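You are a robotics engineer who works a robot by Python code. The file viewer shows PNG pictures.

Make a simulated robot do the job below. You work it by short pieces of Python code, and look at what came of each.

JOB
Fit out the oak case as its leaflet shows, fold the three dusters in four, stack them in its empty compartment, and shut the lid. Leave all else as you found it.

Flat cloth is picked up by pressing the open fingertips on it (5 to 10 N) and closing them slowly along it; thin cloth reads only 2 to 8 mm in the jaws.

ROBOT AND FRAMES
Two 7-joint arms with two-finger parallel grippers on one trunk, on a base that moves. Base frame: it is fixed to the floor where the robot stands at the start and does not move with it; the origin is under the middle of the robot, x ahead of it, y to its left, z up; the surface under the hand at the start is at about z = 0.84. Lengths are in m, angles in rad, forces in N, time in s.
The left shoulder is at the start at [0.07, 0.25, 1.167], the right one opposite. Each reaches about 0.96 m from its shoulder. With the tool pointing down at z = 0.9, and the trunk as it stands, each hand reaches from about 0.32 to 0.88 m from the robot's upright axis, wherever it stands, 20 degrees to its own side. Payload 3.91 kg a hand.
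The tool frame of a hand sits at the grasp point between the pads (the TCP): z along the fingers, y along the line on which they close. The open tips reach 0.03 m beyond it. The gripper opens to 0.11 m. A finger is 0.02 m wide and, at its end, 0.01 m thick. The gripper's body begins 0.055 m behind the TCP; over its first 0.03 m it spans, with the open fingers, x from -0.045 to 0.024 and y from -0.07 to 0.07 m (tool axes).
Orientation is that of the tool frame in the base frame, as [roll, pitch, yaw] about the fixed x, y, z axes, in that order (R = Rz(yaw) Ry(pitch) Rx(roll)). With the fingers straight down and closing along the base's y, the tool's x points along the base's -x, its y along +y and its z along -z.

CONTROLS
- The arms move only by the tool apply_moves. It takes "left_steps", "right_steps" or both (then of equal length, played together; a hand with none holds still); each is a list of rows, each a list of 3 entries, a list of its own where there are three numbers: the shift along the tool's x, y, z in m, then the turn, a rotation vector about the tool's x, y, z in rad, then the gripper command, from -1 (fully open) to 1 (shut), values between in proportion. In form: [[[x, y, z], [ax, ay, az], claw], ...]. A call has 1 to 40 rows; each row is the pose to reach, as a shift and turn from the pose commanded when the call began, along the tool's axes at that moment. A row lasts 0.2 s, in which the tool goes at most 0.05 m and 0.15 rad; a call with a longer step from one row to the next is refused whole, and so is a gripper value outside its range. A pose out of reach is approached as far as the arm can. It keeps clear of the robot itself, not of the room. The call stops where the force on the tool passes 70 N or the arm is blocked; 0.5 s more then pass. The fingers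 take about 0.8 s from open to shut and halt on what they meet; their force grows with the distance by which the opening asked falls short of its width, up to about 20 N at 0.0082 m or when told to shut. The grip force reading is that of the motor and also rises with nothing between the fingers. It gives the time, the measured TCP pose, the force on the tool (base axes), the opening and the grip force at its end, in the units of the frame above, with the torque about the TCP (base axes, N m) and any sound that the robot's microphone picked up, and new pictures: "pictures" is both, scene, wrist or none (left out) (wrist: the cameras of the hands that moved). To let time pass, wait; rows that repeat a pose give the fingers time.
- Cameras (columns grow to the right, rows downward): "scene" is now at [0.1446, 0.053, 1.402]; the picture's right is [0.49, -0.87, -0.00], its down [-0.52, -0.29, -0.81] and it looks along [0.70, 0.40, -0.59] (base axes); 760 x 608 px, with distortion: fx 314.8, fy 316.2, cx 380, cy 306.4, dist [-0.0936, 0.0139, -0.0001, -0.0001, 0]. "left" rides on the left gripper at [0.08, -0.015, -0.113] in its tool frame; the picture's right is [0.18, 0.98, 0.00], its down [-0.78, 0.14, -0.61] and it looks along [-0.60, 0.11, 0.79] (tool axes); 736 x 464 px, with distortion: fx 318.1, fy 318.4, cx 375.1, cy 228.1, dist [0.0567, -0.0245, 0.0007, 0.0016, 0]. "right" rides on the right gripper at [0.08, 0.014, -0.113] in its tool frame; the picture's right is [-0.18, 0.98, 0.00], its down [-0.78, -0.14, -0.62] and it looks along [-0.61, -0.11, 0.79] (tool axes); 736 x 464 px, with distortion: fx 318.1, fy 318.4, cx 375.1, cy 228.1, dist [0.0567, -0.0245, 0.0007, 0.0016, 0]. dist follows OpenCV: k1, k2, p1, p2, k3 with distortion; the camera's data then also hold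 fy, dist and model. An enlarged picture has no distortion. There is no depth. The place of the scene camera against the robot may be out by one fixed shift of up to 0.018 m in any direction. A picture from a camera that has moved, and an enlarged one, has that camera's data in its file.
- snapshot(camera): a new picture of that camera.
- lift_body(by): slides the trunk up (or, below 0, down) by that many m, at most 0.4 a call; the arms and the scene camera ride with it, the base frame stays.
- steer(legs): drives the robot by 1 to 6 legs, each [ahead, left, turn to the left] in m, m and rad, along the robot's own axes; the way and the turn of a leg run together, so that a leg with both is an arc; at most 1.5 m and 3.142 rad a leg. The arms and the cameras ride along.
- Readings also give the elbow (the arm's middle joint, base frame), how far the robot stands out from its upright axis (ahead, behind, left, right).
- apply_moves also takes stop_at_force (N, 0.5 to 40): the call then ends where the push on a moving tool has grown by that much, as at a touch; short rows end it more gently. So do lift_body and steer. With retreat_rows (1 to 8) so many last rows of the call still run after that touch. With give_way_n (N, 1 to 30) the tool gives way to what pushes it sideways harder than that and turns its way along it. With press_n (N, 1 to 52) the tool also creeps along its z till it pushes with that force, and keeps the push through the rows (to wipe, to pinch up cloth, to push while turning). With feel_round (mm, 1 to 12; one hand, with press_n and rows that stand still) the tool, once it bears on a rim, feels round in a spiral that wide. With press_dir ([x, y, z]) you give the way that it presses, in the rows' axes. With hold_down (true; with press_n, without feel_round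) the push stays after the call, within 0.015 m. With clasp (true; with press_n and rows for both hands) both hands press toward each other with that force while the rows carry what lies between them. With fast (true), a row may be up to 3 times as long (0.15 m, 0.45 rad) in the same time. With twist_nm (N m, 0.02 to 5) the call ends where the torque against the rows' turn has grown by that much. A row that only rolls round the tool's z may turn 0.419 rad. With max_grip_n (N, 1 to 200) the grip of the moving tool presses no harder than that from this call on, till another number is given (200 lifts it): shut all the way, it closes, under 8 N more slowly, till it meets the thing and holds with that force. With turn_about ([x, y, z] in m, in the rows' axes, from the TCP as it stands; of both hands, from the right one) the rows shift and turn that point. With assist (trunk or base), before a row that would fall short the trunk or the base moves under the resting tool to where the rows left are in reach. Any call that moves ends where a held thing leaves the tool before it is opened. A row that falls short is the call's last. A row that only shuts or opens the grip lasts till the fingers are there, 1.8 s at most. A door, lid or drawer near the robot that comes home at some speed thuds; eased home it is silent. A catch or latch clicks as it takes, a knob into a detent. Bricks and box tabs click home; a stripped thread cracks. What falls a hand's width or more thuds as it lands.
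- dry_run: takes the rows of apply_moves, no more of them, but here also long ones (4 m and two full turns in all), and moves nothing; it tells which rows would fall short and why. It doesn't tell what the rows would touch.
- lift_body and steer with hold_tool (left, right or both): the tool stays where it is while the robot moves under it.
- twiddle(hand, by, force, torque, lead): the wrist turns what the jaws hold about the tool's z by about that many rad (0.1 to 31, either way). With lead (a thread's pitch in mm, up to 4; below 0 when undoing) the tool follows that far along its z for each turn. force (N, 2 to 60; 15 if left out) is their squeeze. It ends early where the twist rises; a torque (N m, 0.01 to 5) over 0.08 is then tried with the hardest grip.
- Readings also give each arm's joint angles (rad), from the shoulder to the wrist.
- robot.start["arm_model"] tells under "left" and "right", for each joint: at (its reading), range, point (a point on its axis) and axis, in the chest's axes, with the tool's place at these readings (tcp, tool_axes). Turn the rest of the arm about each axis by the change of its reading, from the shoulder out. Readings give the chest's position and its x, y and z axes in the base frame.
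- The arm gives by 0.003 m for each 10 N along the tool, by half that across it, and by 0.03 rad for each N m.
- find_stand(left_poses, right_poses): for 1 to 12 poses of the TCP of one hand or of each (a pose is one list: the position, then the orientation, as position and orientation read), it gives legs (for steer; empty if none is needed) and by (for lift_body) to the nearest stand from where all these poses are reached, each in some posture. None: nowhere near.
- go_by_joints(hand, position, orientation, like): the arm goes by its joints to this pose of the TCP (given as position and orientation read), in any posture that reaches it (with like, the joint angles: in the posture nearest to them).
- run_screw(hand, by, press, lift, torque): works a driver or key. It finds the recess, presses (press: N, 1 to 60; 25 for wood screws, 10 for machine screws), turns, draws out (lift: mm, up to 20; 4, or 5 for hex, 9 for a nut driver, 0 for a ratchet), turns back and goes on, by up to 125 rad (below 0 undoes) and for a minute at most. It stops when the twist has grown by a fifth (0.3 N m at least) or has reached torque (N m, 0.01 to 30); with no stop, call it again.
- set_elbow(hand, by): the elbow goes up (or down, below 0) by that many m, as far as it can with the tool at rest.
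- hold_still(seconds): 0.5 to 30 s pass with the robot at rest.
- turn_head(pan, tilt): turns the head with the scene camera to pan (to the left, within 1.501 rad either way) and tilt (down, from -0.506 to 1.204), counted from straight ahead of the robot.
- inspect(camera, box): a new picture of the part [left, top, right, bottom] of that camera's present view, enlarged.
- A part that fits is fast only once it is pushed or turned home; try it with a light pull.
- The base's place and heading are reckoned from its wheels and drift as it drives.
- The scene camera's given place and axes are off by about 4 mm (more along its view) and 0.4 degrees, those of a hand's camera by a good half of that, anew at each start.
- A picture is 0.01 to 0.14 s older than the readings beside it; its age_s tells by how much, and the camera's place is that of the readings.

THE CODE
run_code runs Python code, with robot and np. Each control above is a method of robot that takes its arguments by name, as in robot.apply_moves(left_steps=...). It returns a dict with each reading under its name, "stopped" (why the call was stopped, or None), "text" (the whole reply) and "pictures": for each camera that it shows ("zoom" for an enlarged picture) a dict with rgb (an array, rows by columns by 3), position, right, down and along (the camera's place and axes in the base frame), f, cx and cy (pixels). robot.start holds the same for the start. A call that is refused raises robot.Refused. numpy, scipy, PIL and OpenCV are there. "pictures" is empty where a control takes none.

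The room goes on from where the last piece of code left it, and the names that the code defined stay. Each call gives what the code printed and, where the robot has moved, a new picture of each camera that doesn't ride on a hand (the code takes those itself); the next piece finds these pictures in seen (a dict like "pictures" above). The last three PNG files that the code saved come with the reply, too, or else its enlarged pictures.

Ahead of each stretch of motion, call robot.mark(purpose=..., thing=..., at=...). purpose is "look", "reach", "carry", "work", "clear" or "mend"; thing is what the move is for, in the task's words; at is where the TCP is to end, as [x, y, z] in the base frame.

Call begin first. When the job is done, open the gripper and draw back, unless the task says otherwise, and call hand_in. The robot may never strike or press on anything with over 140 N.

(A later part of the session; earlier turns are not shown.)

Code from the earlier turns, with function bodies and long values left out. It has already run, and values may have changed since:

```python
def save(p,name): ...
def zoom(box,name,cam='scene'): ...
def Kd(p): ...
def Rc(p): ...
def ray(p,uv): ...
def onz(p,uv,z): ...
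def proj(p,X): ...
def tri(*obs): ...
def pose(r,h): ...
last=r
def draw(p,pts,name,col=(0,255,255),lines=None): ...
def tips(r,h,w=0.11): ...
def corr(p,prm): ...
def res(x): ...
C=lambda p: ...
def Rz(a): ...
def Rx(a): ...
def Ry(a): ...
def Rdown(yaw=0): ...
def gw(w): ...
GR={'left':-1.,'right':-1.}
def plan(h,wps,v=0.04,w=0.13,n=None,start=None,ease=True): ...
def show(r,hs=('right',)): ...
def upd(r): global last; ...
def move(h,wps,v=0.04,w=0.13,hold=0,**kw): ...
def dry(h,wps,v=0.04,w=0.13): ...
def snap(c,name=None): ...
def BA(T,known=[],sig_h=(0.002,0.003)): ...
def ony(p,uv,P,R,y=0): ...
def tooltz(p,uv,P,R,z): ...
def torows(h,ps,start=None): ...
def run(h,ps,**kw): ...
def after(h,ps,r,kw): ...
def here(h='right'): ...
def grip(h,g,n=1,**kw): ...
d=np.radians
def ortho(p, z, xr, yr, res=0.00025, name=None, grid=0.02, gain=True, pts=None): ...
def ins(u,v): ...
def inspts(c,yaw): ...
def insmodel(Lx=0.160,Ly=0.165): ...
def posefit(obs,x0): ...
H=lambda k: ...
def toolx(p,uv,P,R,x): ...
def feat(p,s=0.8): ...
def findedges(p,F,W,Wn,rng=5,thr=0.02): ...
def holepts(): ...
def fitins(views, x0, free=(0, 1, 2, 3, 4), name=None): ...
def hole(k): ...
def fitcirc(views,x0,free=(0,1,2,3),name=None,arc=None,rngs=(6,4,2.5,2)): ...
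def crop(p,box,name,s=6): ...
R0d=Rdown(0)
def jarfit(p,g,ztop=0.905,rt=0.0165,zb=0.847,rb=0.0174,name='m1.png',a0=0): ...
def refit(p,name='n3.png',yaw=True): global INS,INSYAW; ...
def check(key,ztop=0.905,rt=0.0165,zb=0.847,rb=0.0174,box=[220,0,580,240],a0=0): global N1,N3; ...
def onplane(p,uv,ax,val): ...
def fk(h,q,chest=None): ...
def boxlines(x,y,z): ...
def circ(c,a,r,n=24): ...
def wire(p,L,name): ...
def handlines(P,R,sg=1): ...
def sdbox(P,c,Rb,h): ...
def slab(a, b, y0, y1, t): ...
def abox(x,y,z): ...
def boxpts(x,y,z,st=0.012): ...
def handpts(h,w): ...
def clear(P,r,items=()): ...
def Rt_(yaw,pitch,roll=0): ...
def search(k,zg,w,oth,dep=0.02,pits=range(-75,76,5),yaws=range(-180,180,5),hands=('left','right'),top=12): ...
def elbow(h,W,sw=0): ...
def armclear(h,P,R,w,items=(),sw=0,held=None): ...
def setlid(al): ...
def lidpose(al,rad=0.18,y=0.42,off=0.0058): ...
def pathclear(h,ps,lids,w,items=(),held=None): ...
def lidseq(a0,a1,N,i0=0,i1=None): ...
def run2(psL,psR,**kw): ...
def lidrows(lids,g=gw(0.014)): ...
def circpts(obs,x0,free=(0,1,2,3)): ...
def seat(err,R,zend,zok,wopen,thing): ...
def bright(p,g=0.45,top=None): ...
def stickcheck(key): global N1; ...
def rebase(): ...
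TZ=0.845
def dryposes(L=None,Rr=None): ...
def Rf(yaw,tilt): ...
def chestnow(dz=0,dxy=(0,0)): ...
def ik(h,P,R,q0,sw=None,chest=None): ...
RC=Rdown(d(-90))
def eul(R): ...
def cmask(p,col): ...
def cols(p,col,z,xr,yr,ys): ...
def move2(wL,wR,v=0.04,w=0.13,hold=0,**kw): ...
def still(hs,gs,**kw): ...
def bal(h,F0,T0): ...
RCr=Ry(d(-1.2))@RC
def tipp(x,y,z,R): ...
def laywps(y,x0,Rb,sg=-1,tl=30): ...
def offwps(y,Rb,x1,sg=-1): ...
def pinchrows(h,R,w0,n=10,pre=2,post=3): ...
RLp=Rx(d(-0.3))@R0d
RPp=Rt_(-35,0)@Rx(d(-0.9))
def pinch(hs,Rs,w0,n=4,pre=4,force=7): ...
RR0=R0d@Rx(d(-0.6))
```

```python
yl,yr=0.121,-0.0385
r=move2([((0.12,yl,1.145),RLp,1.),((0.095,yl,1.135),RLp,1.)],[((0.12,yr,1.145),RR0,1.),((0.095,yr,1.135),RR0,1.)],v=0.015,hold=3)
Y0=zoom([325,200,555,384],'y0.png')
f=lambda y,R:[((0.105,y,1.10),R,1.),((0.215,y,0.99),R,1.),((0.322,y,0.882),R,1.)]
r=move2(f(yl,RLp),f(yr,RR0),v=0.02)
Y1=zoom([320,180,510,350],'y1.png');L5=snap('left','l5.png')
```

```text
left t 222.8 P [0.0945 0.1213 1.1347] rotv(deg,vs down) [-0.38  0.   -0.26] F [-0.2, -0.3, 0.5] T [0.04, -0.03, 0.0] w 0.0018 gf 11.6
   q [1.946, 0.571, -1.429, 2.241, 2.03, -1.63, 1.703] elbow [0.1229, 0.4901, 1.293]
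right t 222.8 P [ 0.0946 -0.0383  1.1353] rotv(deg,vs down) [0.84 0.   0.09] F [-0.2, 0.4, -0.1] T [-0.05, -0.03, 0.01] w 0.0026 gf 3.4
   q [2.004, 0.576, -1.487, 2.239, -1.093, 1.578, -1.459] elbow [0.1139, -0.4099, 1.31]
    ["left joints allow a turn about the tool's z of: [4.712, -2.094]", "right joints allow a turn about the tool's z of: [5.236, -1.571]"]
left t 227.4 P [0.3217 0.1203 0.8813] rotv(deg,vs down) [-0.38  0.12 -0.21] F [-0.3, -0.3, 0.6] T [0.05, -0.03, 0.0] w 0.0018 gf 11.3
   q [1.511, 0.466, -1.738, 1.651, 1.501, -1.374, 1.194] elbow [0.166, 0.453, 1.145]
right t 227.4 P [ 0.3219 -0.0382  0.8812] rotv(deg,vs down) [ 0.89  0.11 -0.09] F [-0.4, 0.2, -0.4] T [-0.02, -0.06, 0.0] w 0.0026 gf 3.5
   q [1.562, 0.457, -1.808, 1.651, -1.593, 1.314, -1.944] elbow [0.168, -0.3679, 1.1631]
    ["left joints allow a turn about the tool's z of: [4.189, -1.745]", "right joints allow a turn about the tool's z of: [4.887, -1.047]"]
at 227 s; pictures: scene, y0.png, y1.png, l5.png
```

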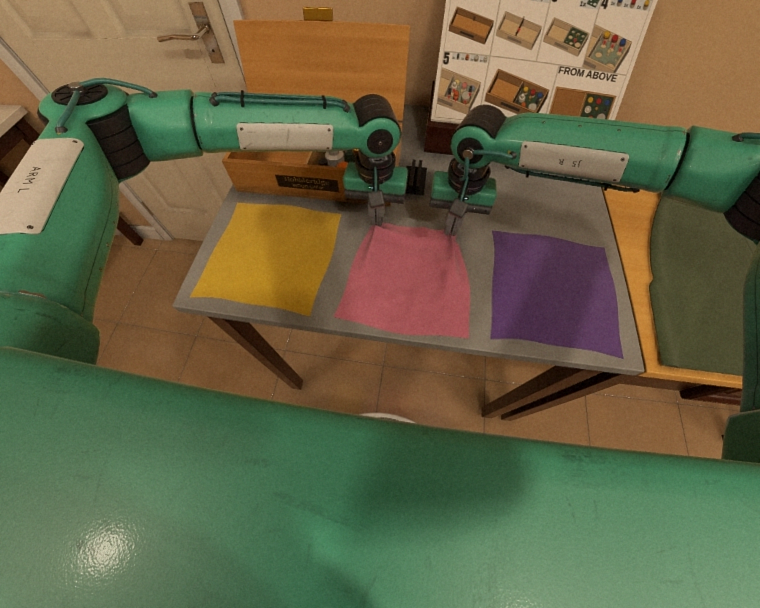

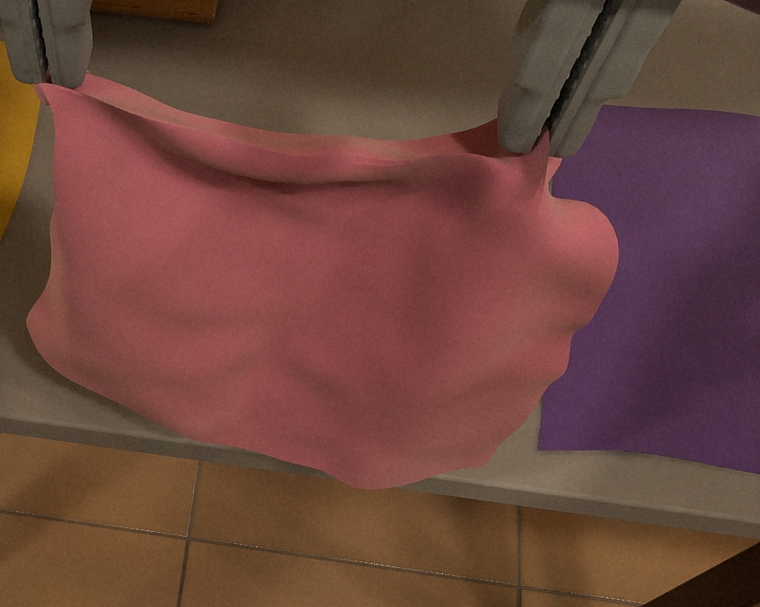

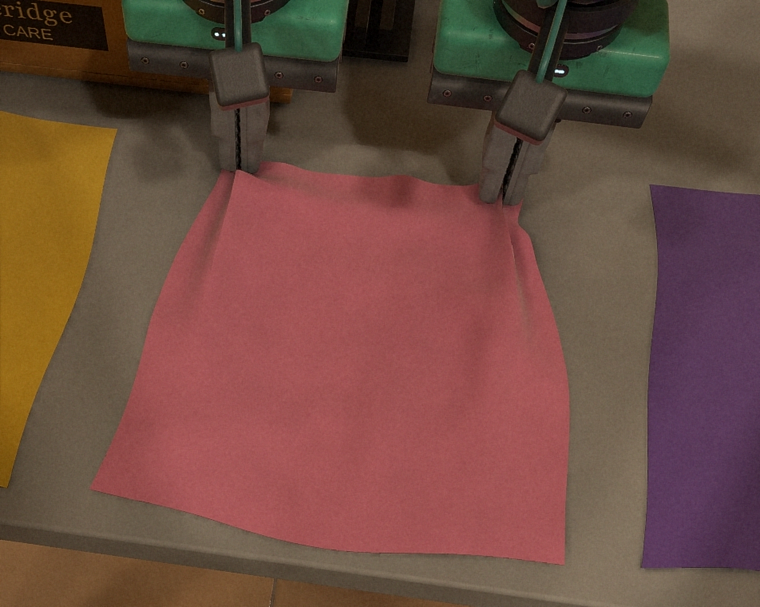

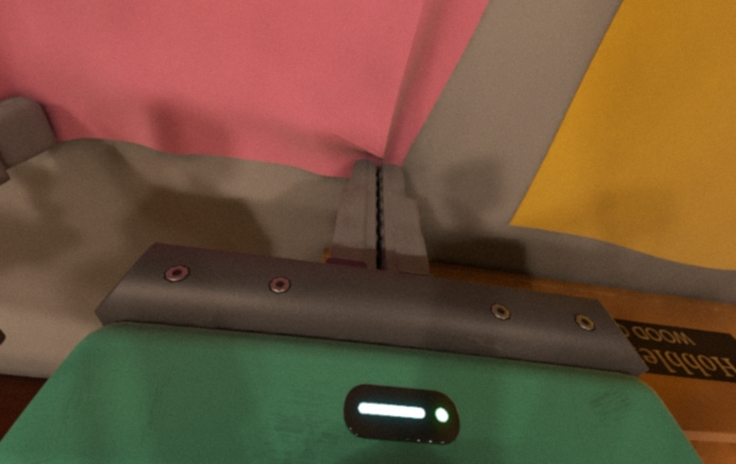

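```python
pl,pr=here('left'),here('right')
ws=[0]*4+[0.012,0.019,0.026,0.032]
a=[(pl+[0,w/2+0.0012*min(i+1,3)/3,-0.005*min(i+1,2)/2],RLp,gw(w)) for i,w in enumerate(ws)]
b=[(pr+[0,-w/2-0.0012*min(i+1,3)/3,-0.005*min(i+1,2)/2],RR0,gw(w)) for i,w in enumerate(ws)]
r=run2(a,b,press_n=4)
Y1=zoom([320,180,510,350],'y1.png');L5=snap('left','l5.png');R28=snap('right','r28.png')
```

```text
left t 229.3 P [0.3218 0.1375 0.874 ] rotv(deg,vs down) [-0.49 -0.11 -0.09] F [0.0, -0.9, 4.0] T [-0.07, 0.03, 0.0] w 0.0318 gf 0.5
   q [1.497, 0.503, -1.74, 1.663, 1.484, -1.363, 1.175] elbow [0.16, 0.466, 1.1411]
right t 229.3 P [ 0.322  -0.0545  0.8728] rotv(deg,vs down) [ 0.89 -0.17  0.04] F [-0.2, 1.3, 4.0] T [-0.13, -0.04, 0.01] w 0.0322 gf 0.1
   q [1.552, 0.49, -1.817, 1.662, -1.614, 1.3, -1.962] elbow [0.1618, -0.3811, 1.1589]
    ["left joints allow a turn about the tool's z of: [4.014, -1.745]", "right joints allow a turn about the tool's z of: [4.887, -0.873]"]
at 229 s; pictures: scene, y1.png, l5.png, r28.png
```

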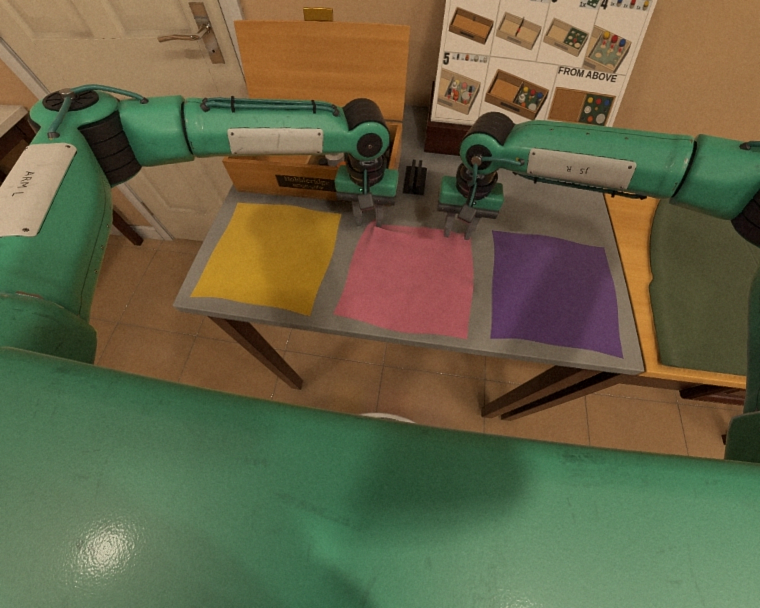

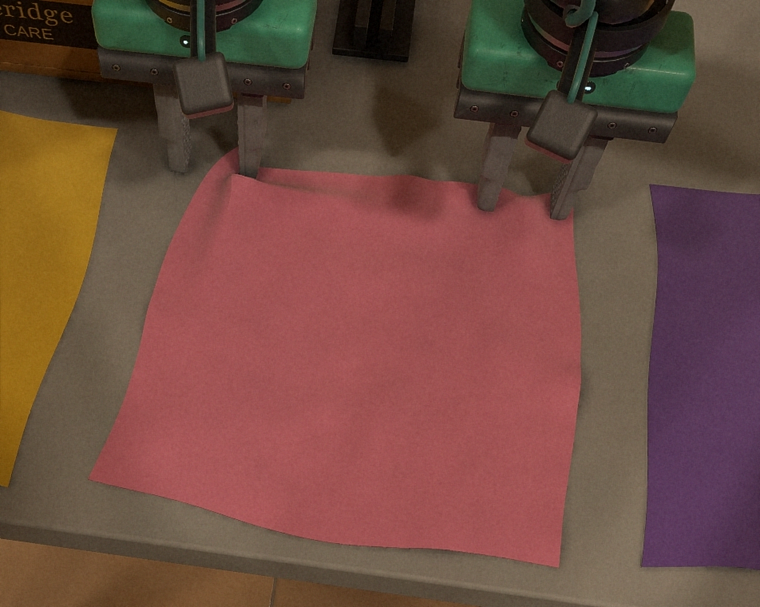

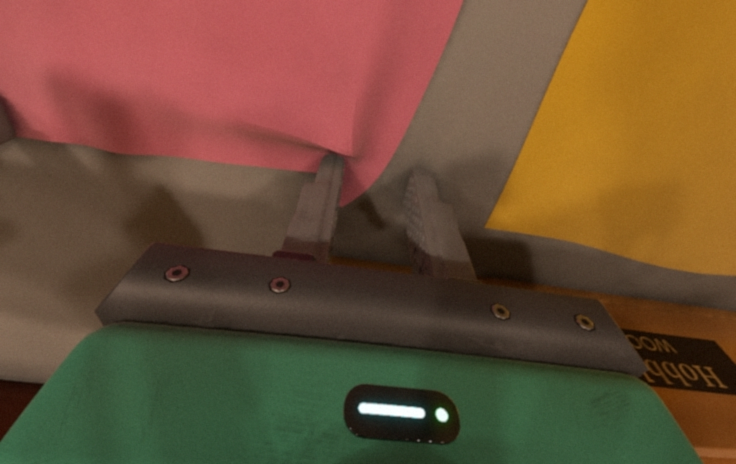

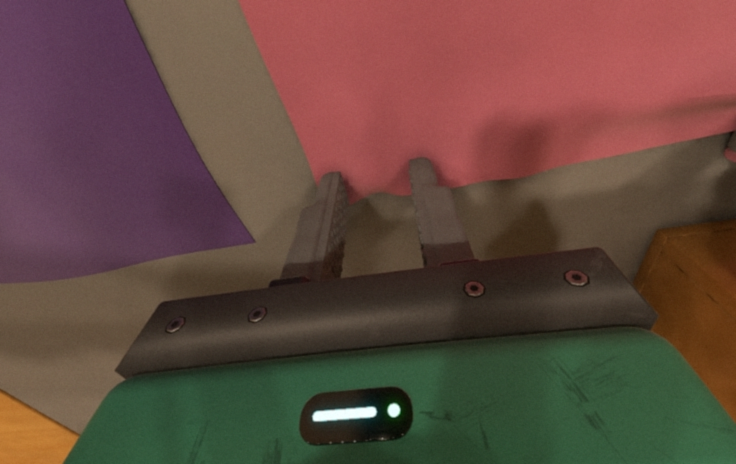

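```python
show(last,('left','right'))
Y1=zoom([250,90,470,230],'y1.png','left')
Y0=zoom([335,195,415,260],'y0.png')
_=ortho(C(snap('scene')),TZ,(0.06,0.36),(-0.11,0.19),res=0.0004,name='o1.png',grid=0.02)
```

```text
left t 229.3 P [0.3218 0.1375 0.874 ] rotv(deg,vs down) [-0.49 -0.11 -0.09] F [0.0, -0.9, 4.0] T [-0.07, 0.03, 0.0] w 0.0318 gf 0.5
   q [1.497, 0.503, -1.74, 1.663, 1.484, -1.363, 1.175] elbow [0.16, 0.466, 1.1411]
right t 229.3 P [ 0.322  -0.0545  0.8728] rotv(deg,vs down) [ 0.89 -0.17  0.04] F [-0.2, 1.3, 4.0] T [-0.13, -0.04, 0.01] w 0.0322 gf 0.1
   q [1.552, 0.49, -1.817, 1.662, -1.614, 1.3, -1.962] elbow [0.1618, -0.3811, 1.1589]
    ["left joints allow a turn about the tool's z of: [4.014, -1.745]", "right joints allow a turn about the tool's z of: [4.887, -0.873]"]
at 229 s; pictures: y1.png, y0.png, o1.png
```

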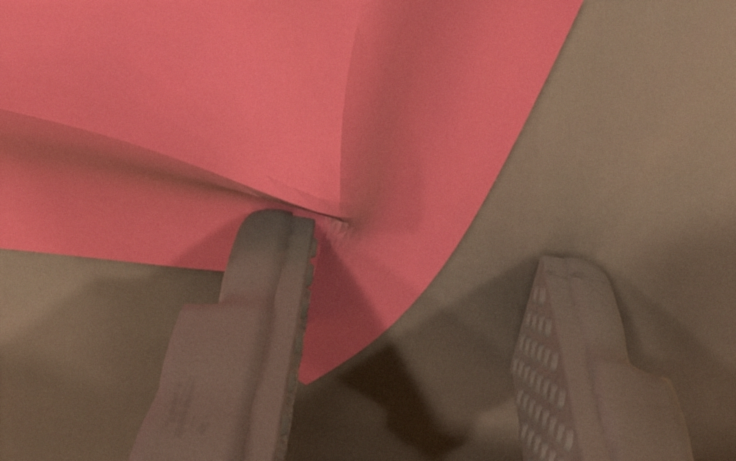

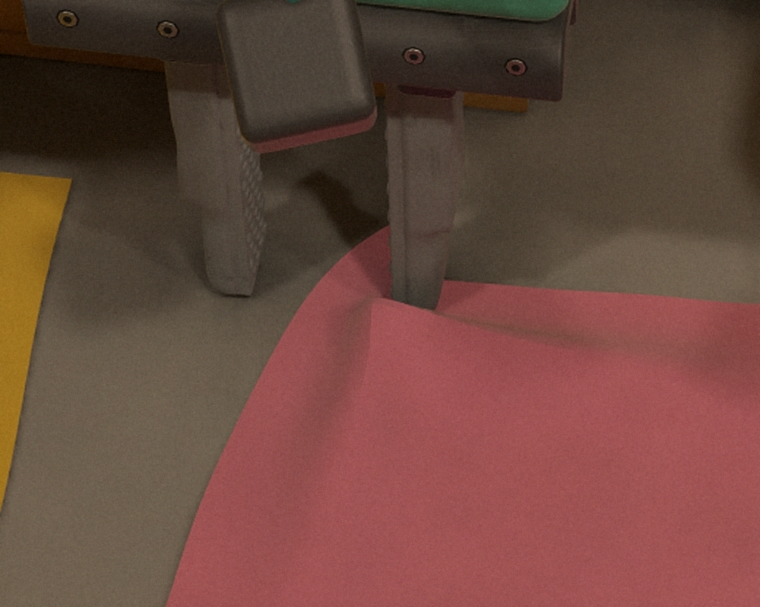

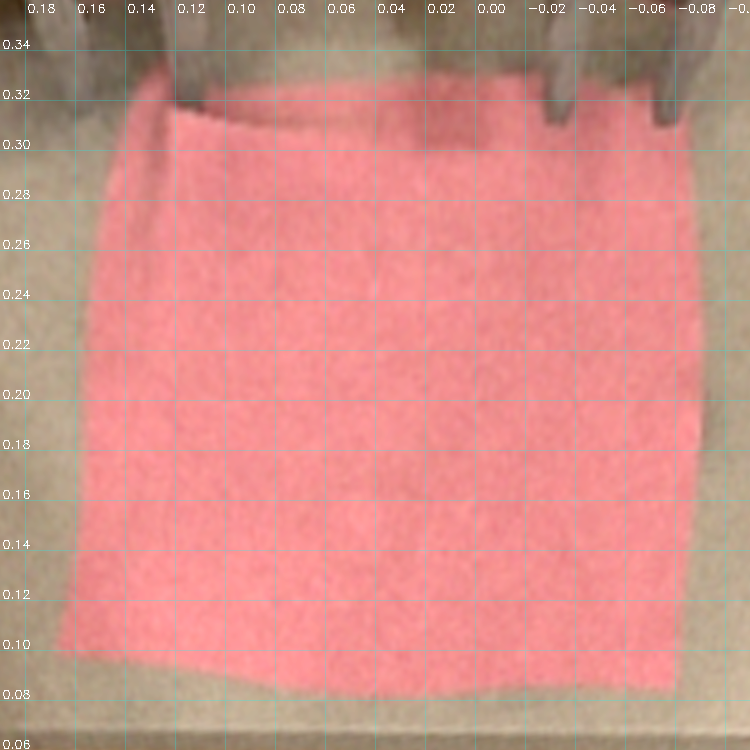

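```python
W0=0.044
robot.mark(purpose='reach',thing='pink duster, first fold',at=[0.22,0.13,0.875])
pl,pr=here('left'),here('right')
r=move2([((pl[0]-0.003,pl[1],0.915),Rt_(-5,0),gw(0.035)),((0.26,0.14,0.955),Rt_(-50,0),gw(W0)),((0.22,0.13,0.945),RC,gw(W0))],
        [((pr[0]-0.003,pr[1],0.915),Rt_(-5,0),gw(0.035)),((0.26,-0.06,0.955),Rt_(-50,0),gw(W0)),((0.213,-0.053,0.945),RCr,gw(W0))],v=0.035,w=0.135)
L4=snap('left');R27=snap('right')
_=ortho(L4,TZ,(0.06,0.37),(0.0,0.19),res=0.0005,name='o1.png',grid=0.02)
_=ortho(R27,TZ,(0.06,0.37),(-0.11,0.04),res=0.0005,name='o2.png',grid=0.02)
cols(L4,'pink',TZ,(0.06,0.37),(-0.12,0.19),[0.15,0.128,0.1,0.07])
cols(R27,'pink',TZ,(0.06,0.37),(-0.12,0.19),[-0.02,-0.04,-0.054,-0.07])
```

```text
left t 232.6 P [0.2201 0.13   0.9436] rotv(deg,vs down) [  0.16   0.02 -89.87] F [4.8, -0.4, 0.6] T [-0.03, 0.58, -0.14] w 0.0429 gf 0.2
   q [1.595, 0.576, -1.695, 2.014, 1.536, -1.463, -0.129] elbow [0.1469, 0.4921, 1.1762]
right t 232.6 P [ 0.213  -0.0536  0.9431] rotv(deg,vs down) [  1.02  -0.75 -89.99] F [-0.8, -0.3, 0.1] T [0.04, -0.11, 0.0] w 0.0432 gf 0.0
   q [1.677, 0.583, -1.791, 2.051, -1.588, 1.381, -0.112] elbow [0.1427, -0.4129, 1.2029]
    ["left joints allow a turn about the tool's z of: [2.793, -3.142]", "right joints allow a turn about the tool's z of: [3.142, -2.793]"]
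  y 0.15 x 0.099 0.307 mid 0.203 len 0.208
  y 0.128 x 0.0965 0.3395 mid 0.218 len 0.243
  y 0.1 x 0.092 0.326 mid 0.209 len 0.234
  y 0.07 x 0.0865 0.3265 mid 0.2065 len 0.24
  y -0.02 x 0.094 0.3365 mid 0.2152 len 0.2425
  y -0.04 x 0.096 0.338 mid 0.217 len 0.242
  y -0.054 x 0.0955 0.332 mid 0.2138 len 0.2365
  y -0.07 x 0.095 0.3385 mid 0.2168 len 0.2435
at 233 s; pictures: scene, o1.png, o2.png
```

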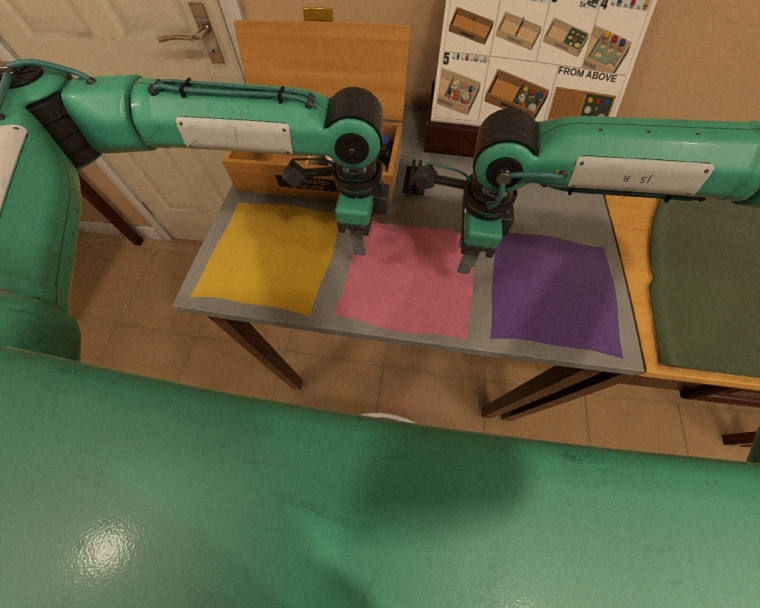

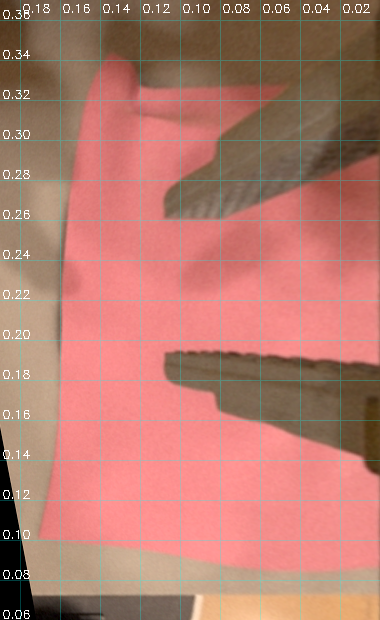

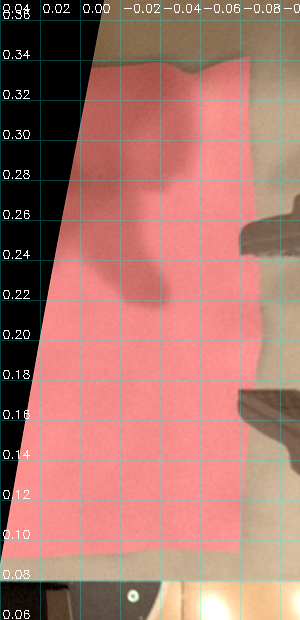

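```python
def pinch(hs,w0,n=3,pre=4,force=7):
    gs=[gw(w0)]*pre+[gw(w) for w in np.linspace(w0,0,n+1)[1:]]
    still(hs,gs,press_n=force)
    still(hs,[1.]*3,press_n=2)
r=move2([((0.22,0.127,0.879),RC,gw(W0))],[((0.218,-0.056,0.879),RCr,gw(W0))],v=0.028)
robot.mark(purpose='work',thing='pink duster: pinch its centre line and lift to fold it in half',at=[0.25,0.127,0.995])
pinch(('left','right'),W0)
pl,pr=here('left'),here('right')
r=move2([((pl[0],pl[1],0.89),RC,1.),((0.225,pl[1],0.94),RC,1.),((0.255,pl[1],1.0),RC,1.)],[((pr[0],pr[1],0.89),RCr,1.),((0.225,pr[1],0.94),RCr,1.),((0.256,pr[1],1.0),RCr,1.)],v=0.018)
L5=snap('left','l5.png');Y0=zoom([310,160,510,330],'y0.png')
```

```text
left t 233.9 P [0.2195 0.1272 0.8791] rotv(deg,vs down) [  0.11   0.07 -89.87] F [4.6, -0.6, 1.0] T [-0.02, 0.54, -0.14] w 0.0429 gf 0.1
   q [1.506, 0.553, -1.768, 1.979, 1.421, -1.384, -0.122] elbow [0.15, 0.4841, 1.144]
right t 233.9 P [ 0.2177 -0.0561  0.879 ] rotv(deg,vs down) [  0.97  -0.79 -89.87] F [-0.9, -0.1, 0.3] T [0.03, -0.14, 0.0] w 0.0432 gf 0.0
   q [1.587, 0.567, -1.866, 2.007, -1.705, 1.3, -0.115] elbow [0.1481, -0.408, 1.1699]
    ["left joints allow a turn about the tool's z of: [2.793, -3.142]", "right joints allow a turn about the tool's z of: [3.142, -2.793]"]
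left t 237.0 P [0.2194 0.1268 0.8735] rotv(deg,vs down) [  0.07  -0.07 -89.99] F [4.0, -1.4, 6.9] T [0.03, 0.63, -0.13] w 0.0019 gf 19.9
   q [1.494, 0.553, -1.772, 1.974, 1.408, -1.375, -0.126] elbow [0.1499, 0.484, 1.1401]
right t 237.0 P [ 0.2177 -0.0552  0.8727] rotv(deg,vs down) [  0.79  -0.79 -89.99] F [-2.2, -0.6, 6.7] T [-0.04, -0.05, -0.01] w 0.0019 gf 20.3
   q [1.574, 0.56, -1.869, 1.995, -1.714, 1.297, -0.115] elbow [0.149, -0.4059, 1.166]
    ["left joints allow a turn about the tool's z of: [2.793, -3.142]", "right joints allow a turn about the tool's z of: [3.142, -2.793]"]
left t 237.9 P [0.2192 0.1272 0.8739] rotv(deg,vs down) [  0.07  -0.07 -89.87] F [4.8, -0.8, 1.2] T [0.01, 0.57, -0.14] w 0.0019 gf 19.8
   q [1.494, 0.555, -1.77, 1.977, 1.408, -1.377, -0.122] elbow [0.1499, 0.484, 1.1401]
right t 237.9 P [ 0.218  -0.056   0.8727] rotv(deg,vs down) [  0.88  -0.7  -90.1 ] F [-0.7, 0.2, 2.6] T [0.01, -0.08, -0.01] w 0.0019 gf 20.3
   q [1.574, 0.564, -1.869, 2.0, -1.716, 1.297, -0.113] elbow [0.148, -0.407, 1.1662]
    ["left joints allow a turn about the tool's z of: [2.793, -3.142]", "right joints allow a turn about the tool's z of: [3.142, -2.793]"]
left t 240.0 P [0.2554 0.1273 0.9997] rotv(deg,vs down) [  0.07  -0.07 -89.99] F [4.5, -0.9, 0.9] T [0.02, 0.53, -0.14] w 0.0019 gf 20.3
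   q [1.679, 0.553, -1.642, 1.908, 1.648, -1.525, -0.22] elbow [0.1501, 0.484, 1.2069]
right t 240.0 P [ 0.2561 -0.0563  0.9996] rotv(deg,vs down) [  1.2   -0.84 -90.1 ] F [-0.7, -0.1, 0.3] T [0.02, -0.1, 0.0] w 0.0019 gf 19.9
   q [1.752, 0.574, -1.73, 1.929, -1.473, 1.454, -0.232] elbow [0.141, -0.41, 1.23]
    ["left joints allow a turn about the tool's z of: [2.618, -3.142]", "right joints allow a turn about the tool's z of: [3.491, -2.618]"]
at 240 s; pictures: scene, l5.png, y0.png
```

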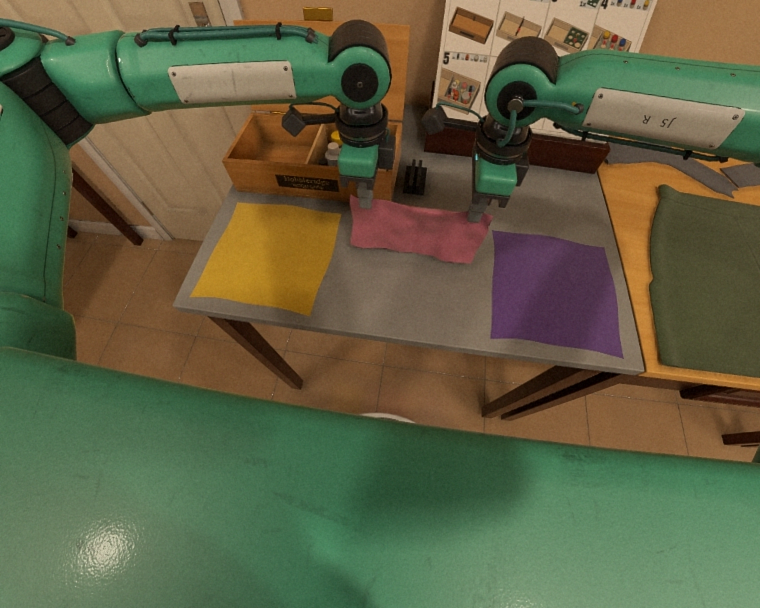

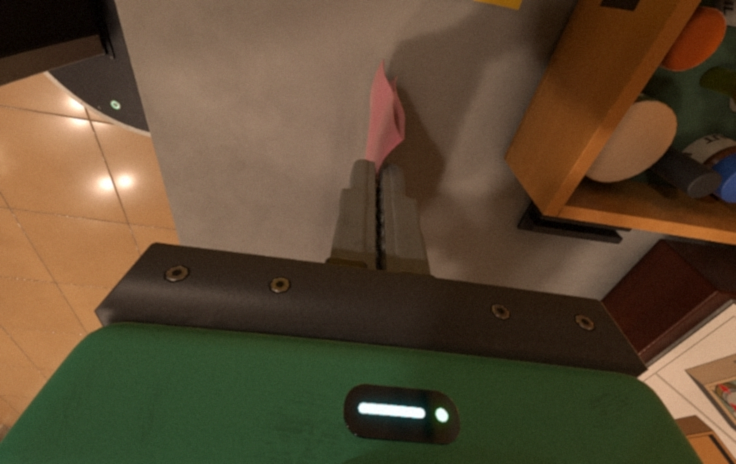

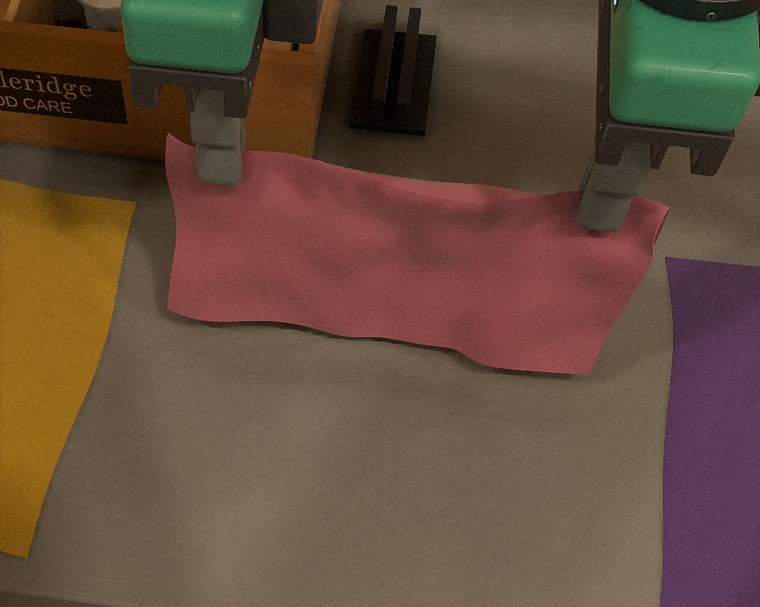

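```python
wL=laywps(0.1273,0.255,RC); wR=laywps(-0.0563,0.256,RCr)
a=plan('left',wL,n=12); b=plan('right',wR,n=12)
t=robot.dry_run(left_steps=torows('left',a),right_steps=torows('right',b))['text'];print(t)
print(a[-1][0],b[-1][0])
```

```text
every row is in reach
[0.128  0.1273 0.883 ] [ 0.1285 -0.0563  0.8827]
at 242 s; pictures: scene
```

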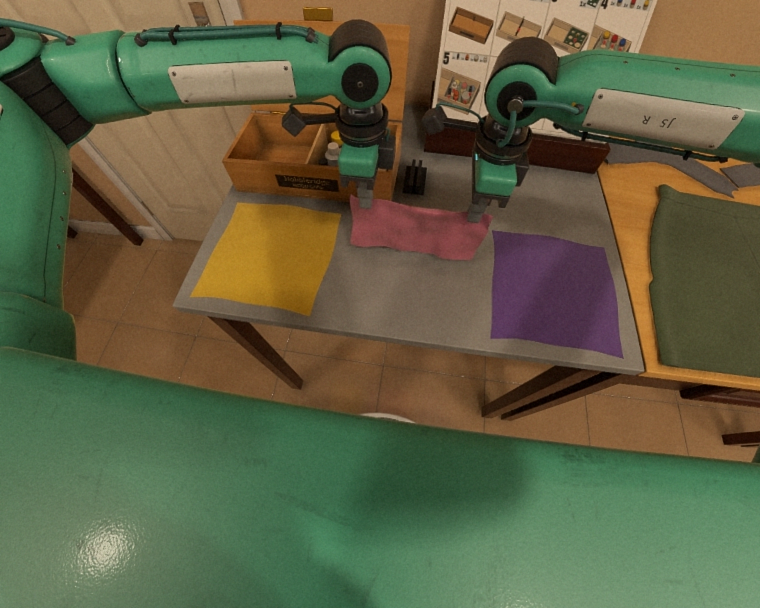

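```python
robot.mark(purpose='work',thing='pink duster: first fold, lay down',at=[0.128,0.127,0.883])
run2(a,b)
pl=snap('left','l.png'); ps=snap('scene'); zoom([280,150,560,374],'z.png')
```

```text
left t 244.6 P [0.1279 0.1273 0.8833] rotv(deg,vs down) [ 23.59 -23.45 -87.88] F [4.8, -0.9, 1.0] T [-0.04, 0.56, -0.07] w 0.0019 gf 19.7
   q [1.48, 0.496, -1.943, 2.431, 0.721, -1.597, 0.461] elbow [0.16, 0.464, 1.1311]
right t 244.6 P [ 0.128  -0.0558  0.8826] rotv(deg,vs down) [ 24.73 -24.21 -87.89] F [-0.4, -0.4, 0.4] T [0.07, -0.01, 0.03] w 0.0019 gf 19.6
   q [1.543, 0.503, -2.021, 2.452, -2.449, 1.552, 0.515] elbow [0.159, -0.386, 1.1519]
    ["left joints allow a turn about the tool's z of: [4.189, -3.316]", "right joints allow a turn about the tool's z of: [3.316, -4.014]"]
at 245 s; pictures: scene, l.png, z.png
```

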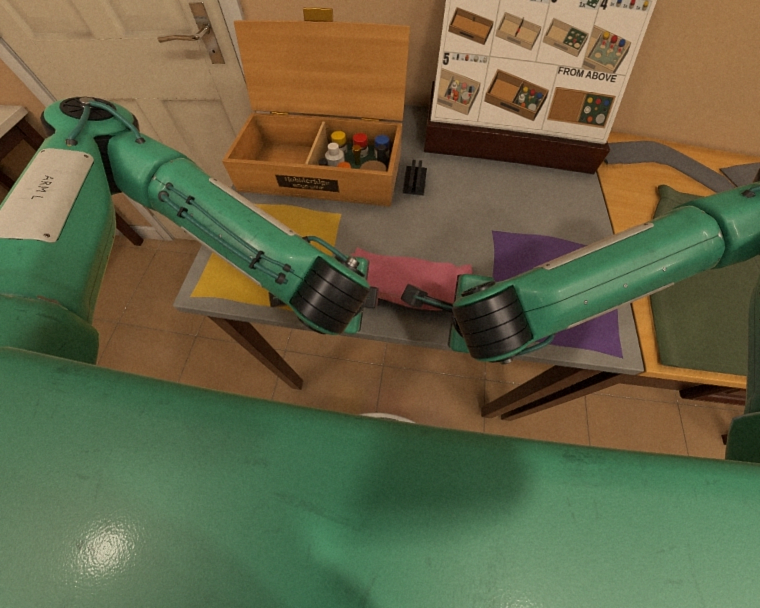

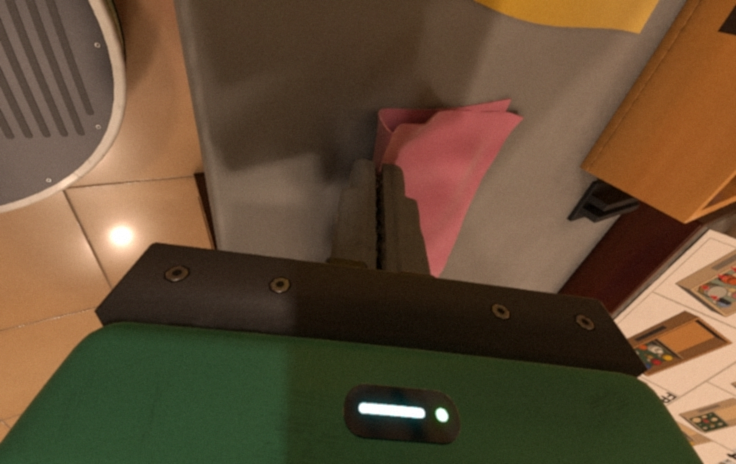

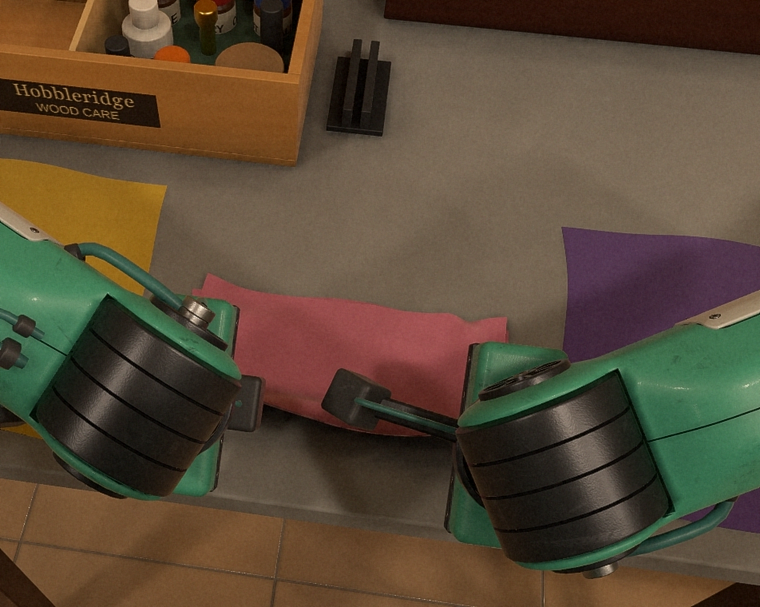

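```python
robot.mark(purpose='clear',thing='pink duster: let go of the crease',at=[0.185,0.036,0.955])
wL=offwps(0.1273,RC,0.143)+[((0.165,0.085,0.965),Rdown(d(-45)),gw(0.05)),((0.185,0.036,0.955),R0d,gw(0.075))]
wR=offwps(-0.0563,RCr,0.143)+[((0.165,-0.15,0.985),RCr,gw(0.04)),((0.2,-0.24,1.0),RCr,gw(0.046))]
still(('left','right'),[gw(0.016)])
n=max(len(plan('left',wL)),len(plan('right',wR)));print(n)
a=plan('left',wL,n=n)
# right hand: same timing for the slip-off, then leave early
b0=plan('right',wR[:2],n=4,ease=False)
a0=plan('left',wL[:2],n=4,ease=False)
GRs=dict(GR);GR['left']=a0[-1][2];GR['right']=b0[-1][2]
a1=plan('left',wL[2:],start=(a0[-1][0],a0[-1][1]))
b1=plan('right',wR[2:],start=(b0[-1][0],b0[-1][1]),n=7)
GR.update(GRs)
b1=b1+[b1[-1]]*(len(a1)-len(b1))
a=a0+a1;b=b0+b1
print(robot.dry_run(left_steps=torows('left',a),right_steps=torows('right',b))['text'],len(a))
```

```text
left t 245.1 P [0.128  0.1272 0.8835] rotv(deg,vs down) [ 23.5  -23.36 -87.9 ] F [5.1, -0.9, 1.0] T [-0.04, 0.58, -0.05] w 0.016 gf 0.0
   q [1.48, 0.496, -1.941, 2.431, 0.723, -1.597, 0.461] elbow [0.1591, 0.4641, 1.1312]
right t 245.1 P [ 0.128  -0.0559  0.8828] rotv(deg,vs down) [ 24.64 -24.12 -87.9 ] F [-0.6, -0.3, 0.4] T [0.05, -0.05, 0.02] w 0.016 gf 0.1
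   q [1.545, 0.503, -2.021, 2.452, -2.445, 1.552, 0.513] elbow [0.159, -0.3861, 1.153]
    ["left joints allow a turn about the tool's z of: [4.189, -3.316]", "right joints allow a turn about the tool's z of: [3.316, -4.014]"]
16
every row is in reach 18
at 245 s; pictures: scene
```

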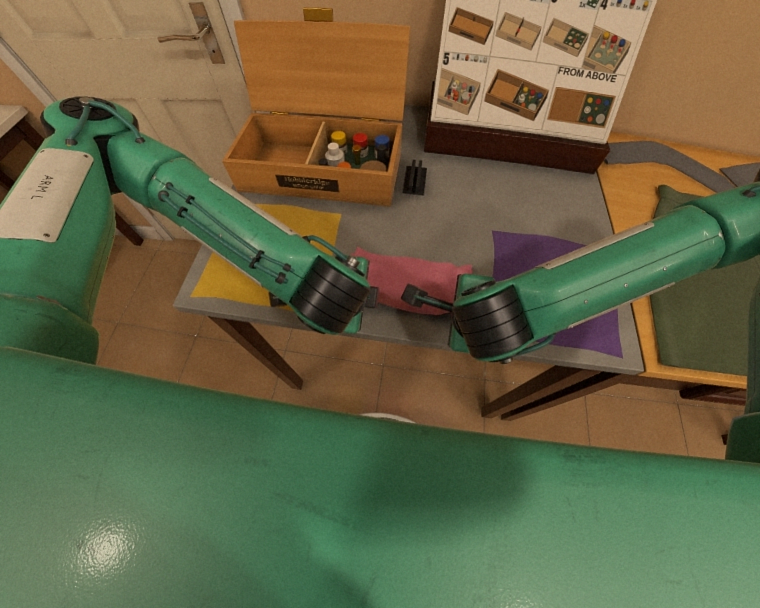

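```python
run2(a,b)
pl=snap('left','l.png'); ps=C(snap('scene')); 
ortho(pl,0.848,(0.06,0.32),(-0.14,0.21),res=0.0005,name='o.png')
zoom([280,170,560,394],'z.png')
cols(pl,'pink',0.848,(0.06,0.32),(-0.14,0.21),[0.15,0.12,0.08,0.036,0,-0.04,-0.075])
```

```text
left t 250.1 P [0.1851 0.0363 0.9542] rotv(deg,vs down) [0.21 0.   0.21] F [0.3, -0.1, 0.3] T [0.0, 0.04, 0.0] w 0.0758 gf 0.0
   q [1.545, 0.346, -1.611, 1.976, 1.525, -1.538, 1.637] elbow [0.1839, 0.4071, 1.16]
right t 250.1 P [ 0.2001 -0.2401  0.9991] rotv(deg,vs down) [  0.93  -0.66 -90.22] F [-0.4, -0.3, 0.4] T [0.06, -0.06, 0.0] w 0.045 gf 0.0
   q [1.794, 1.089, -1.773, 2.175, -1.504, 1.497, -0.494] elbow [-0.0022, -0.555, 1.2119]
    ["left joints allow a turn about the tool's z of: [4.538, -1.396]", "right joints allow a turn about the tool's z of: [3.491, -2.443]"]
  y 0.15 x 0.127 0.2385 mid 0.1828 len 0.1115
  y 0.12 x 0.126 0.2145 mid 0.1703 len 0.0885
  y 0.08 x 0.1245 0.24 mid 0.1822 len 0.1155
  y 0.036 x 0.1215 0.243 mid 0.1822 len 0.1215
  y 0 x 0.121 0.2395 mid 0.1802 len 0.1185
  y -0.04 x 0.1285 0.2305 mid 0.1795 len 0.102
  y -0.075 x 0.135 0.242 mid 0.1885 len 0.107
at 250 s; pictures: scene, l.png, o.png, z.png
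```

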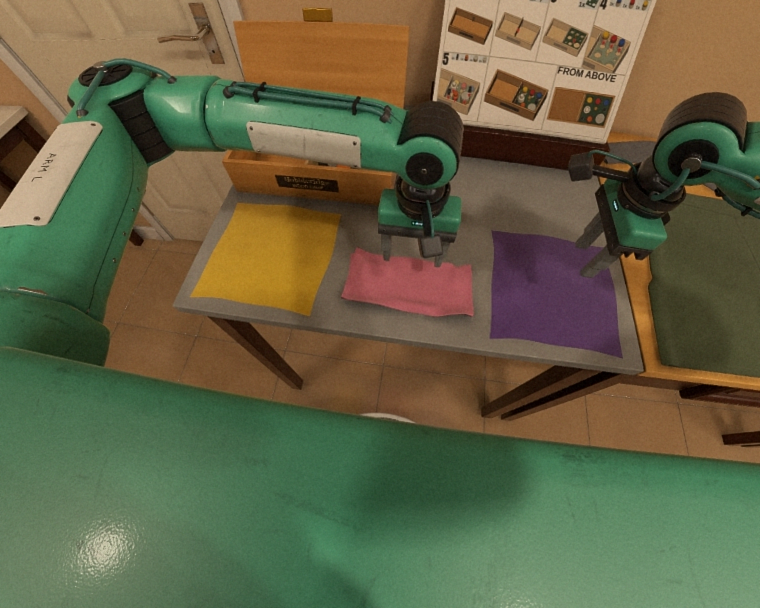

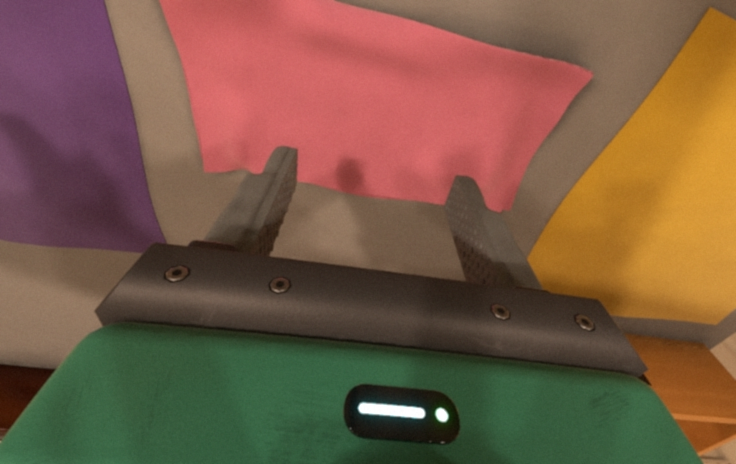

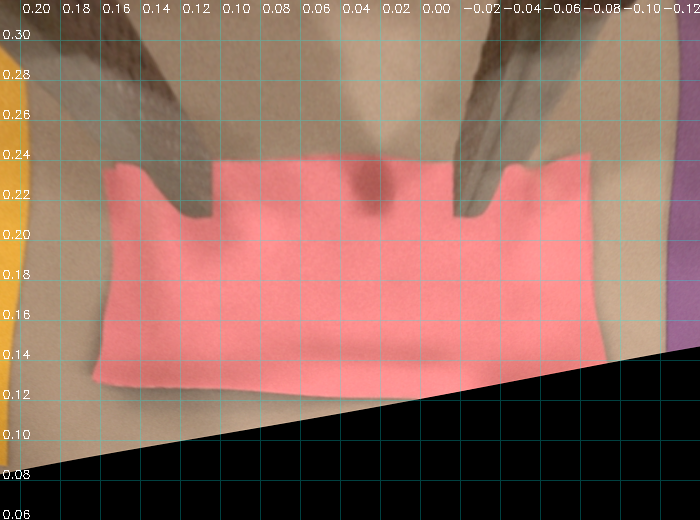

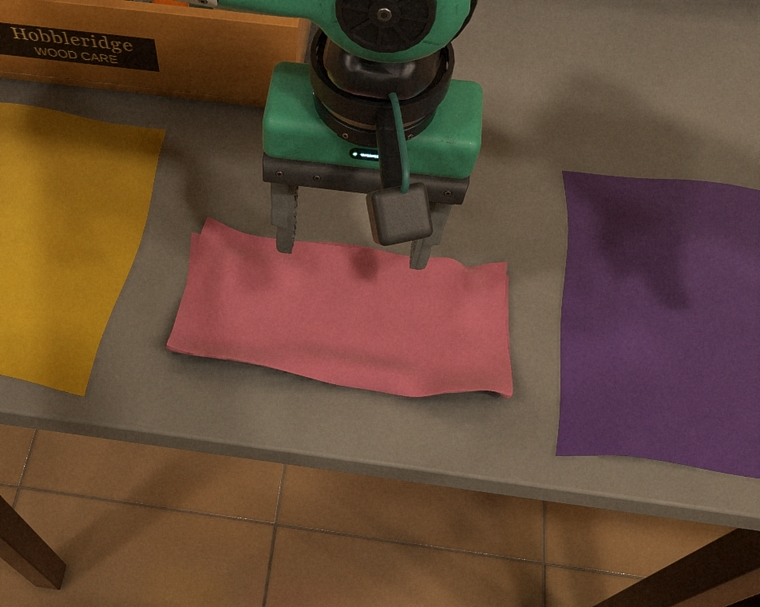

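```python
RL0=Rx(d(-0.4))@R0d
robot.mark(purpose='reach',thing='pink duster: middle of the strip',at=[0.182,0.0355,0.874])
move('left',[((0.182,0.0355,0.880),RL0,gw(0.075))],v=0.03)
robot.mark(purpose='work',thing='pink duster: pinch both layers',at=[0.182,0.0355,0.873])
pinch(('left',),0.075,n=7,pre=4,force=8)
pl=snap('left','l.png'); zoom([310,200,510,360],'z.png')
```

```text
left t 251.4 P [0.1823 0.0356 0.8798] rotv(deg,vs down) [-0.21 -0.    0.21] F [0.0, -0.5, 0.6] T [0.07, 0.0, 0.0] w 0.0758 gf 0.1
   q [1.442, 0.34, -1.705, 1.953, 1.386, -1.449, 1.637] elbow [0.1808, 0.405, 1.1188]
    ["left joints allow a turn about the tool's z of: [4.538, -1.396]"]
left t 259.7 P [0.1818 0.0351 0.8736] rotv(deg,vs down) [-0.21 -0.11 -0.21] F [0.4, 0.3, 6.9] T [0.1, 0.01, 0.0] w 0.0034 gf 4.0
   q [1.429, 0.337, -1.709, 1.946, 1.374, -1.447, 1.628] elbow [0.1809, 0.404, 1.1142]
    ["left joints allow a turn about the tool's z of: [4.538, -1.396]"]
left t 260.5 P [0.1816 0.0353 0.8737] rotv(deg,vs down) [-0.21  0.   -0.21] F [0.3, -0.4, 2.2] T [0.06, 0.03, 0.0] w 0.0032 gf 3.1
   q [1.429, 0.339, -1.709, 1.948, 1.374, -1.447, 1.63] elbow [0.1809, 0.404, 1.1142]
    ["left joints allow a turn about the tool's z of: [4.538, -1.396]"]
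at 261 s; pictures: scene, l.png, z.png
```

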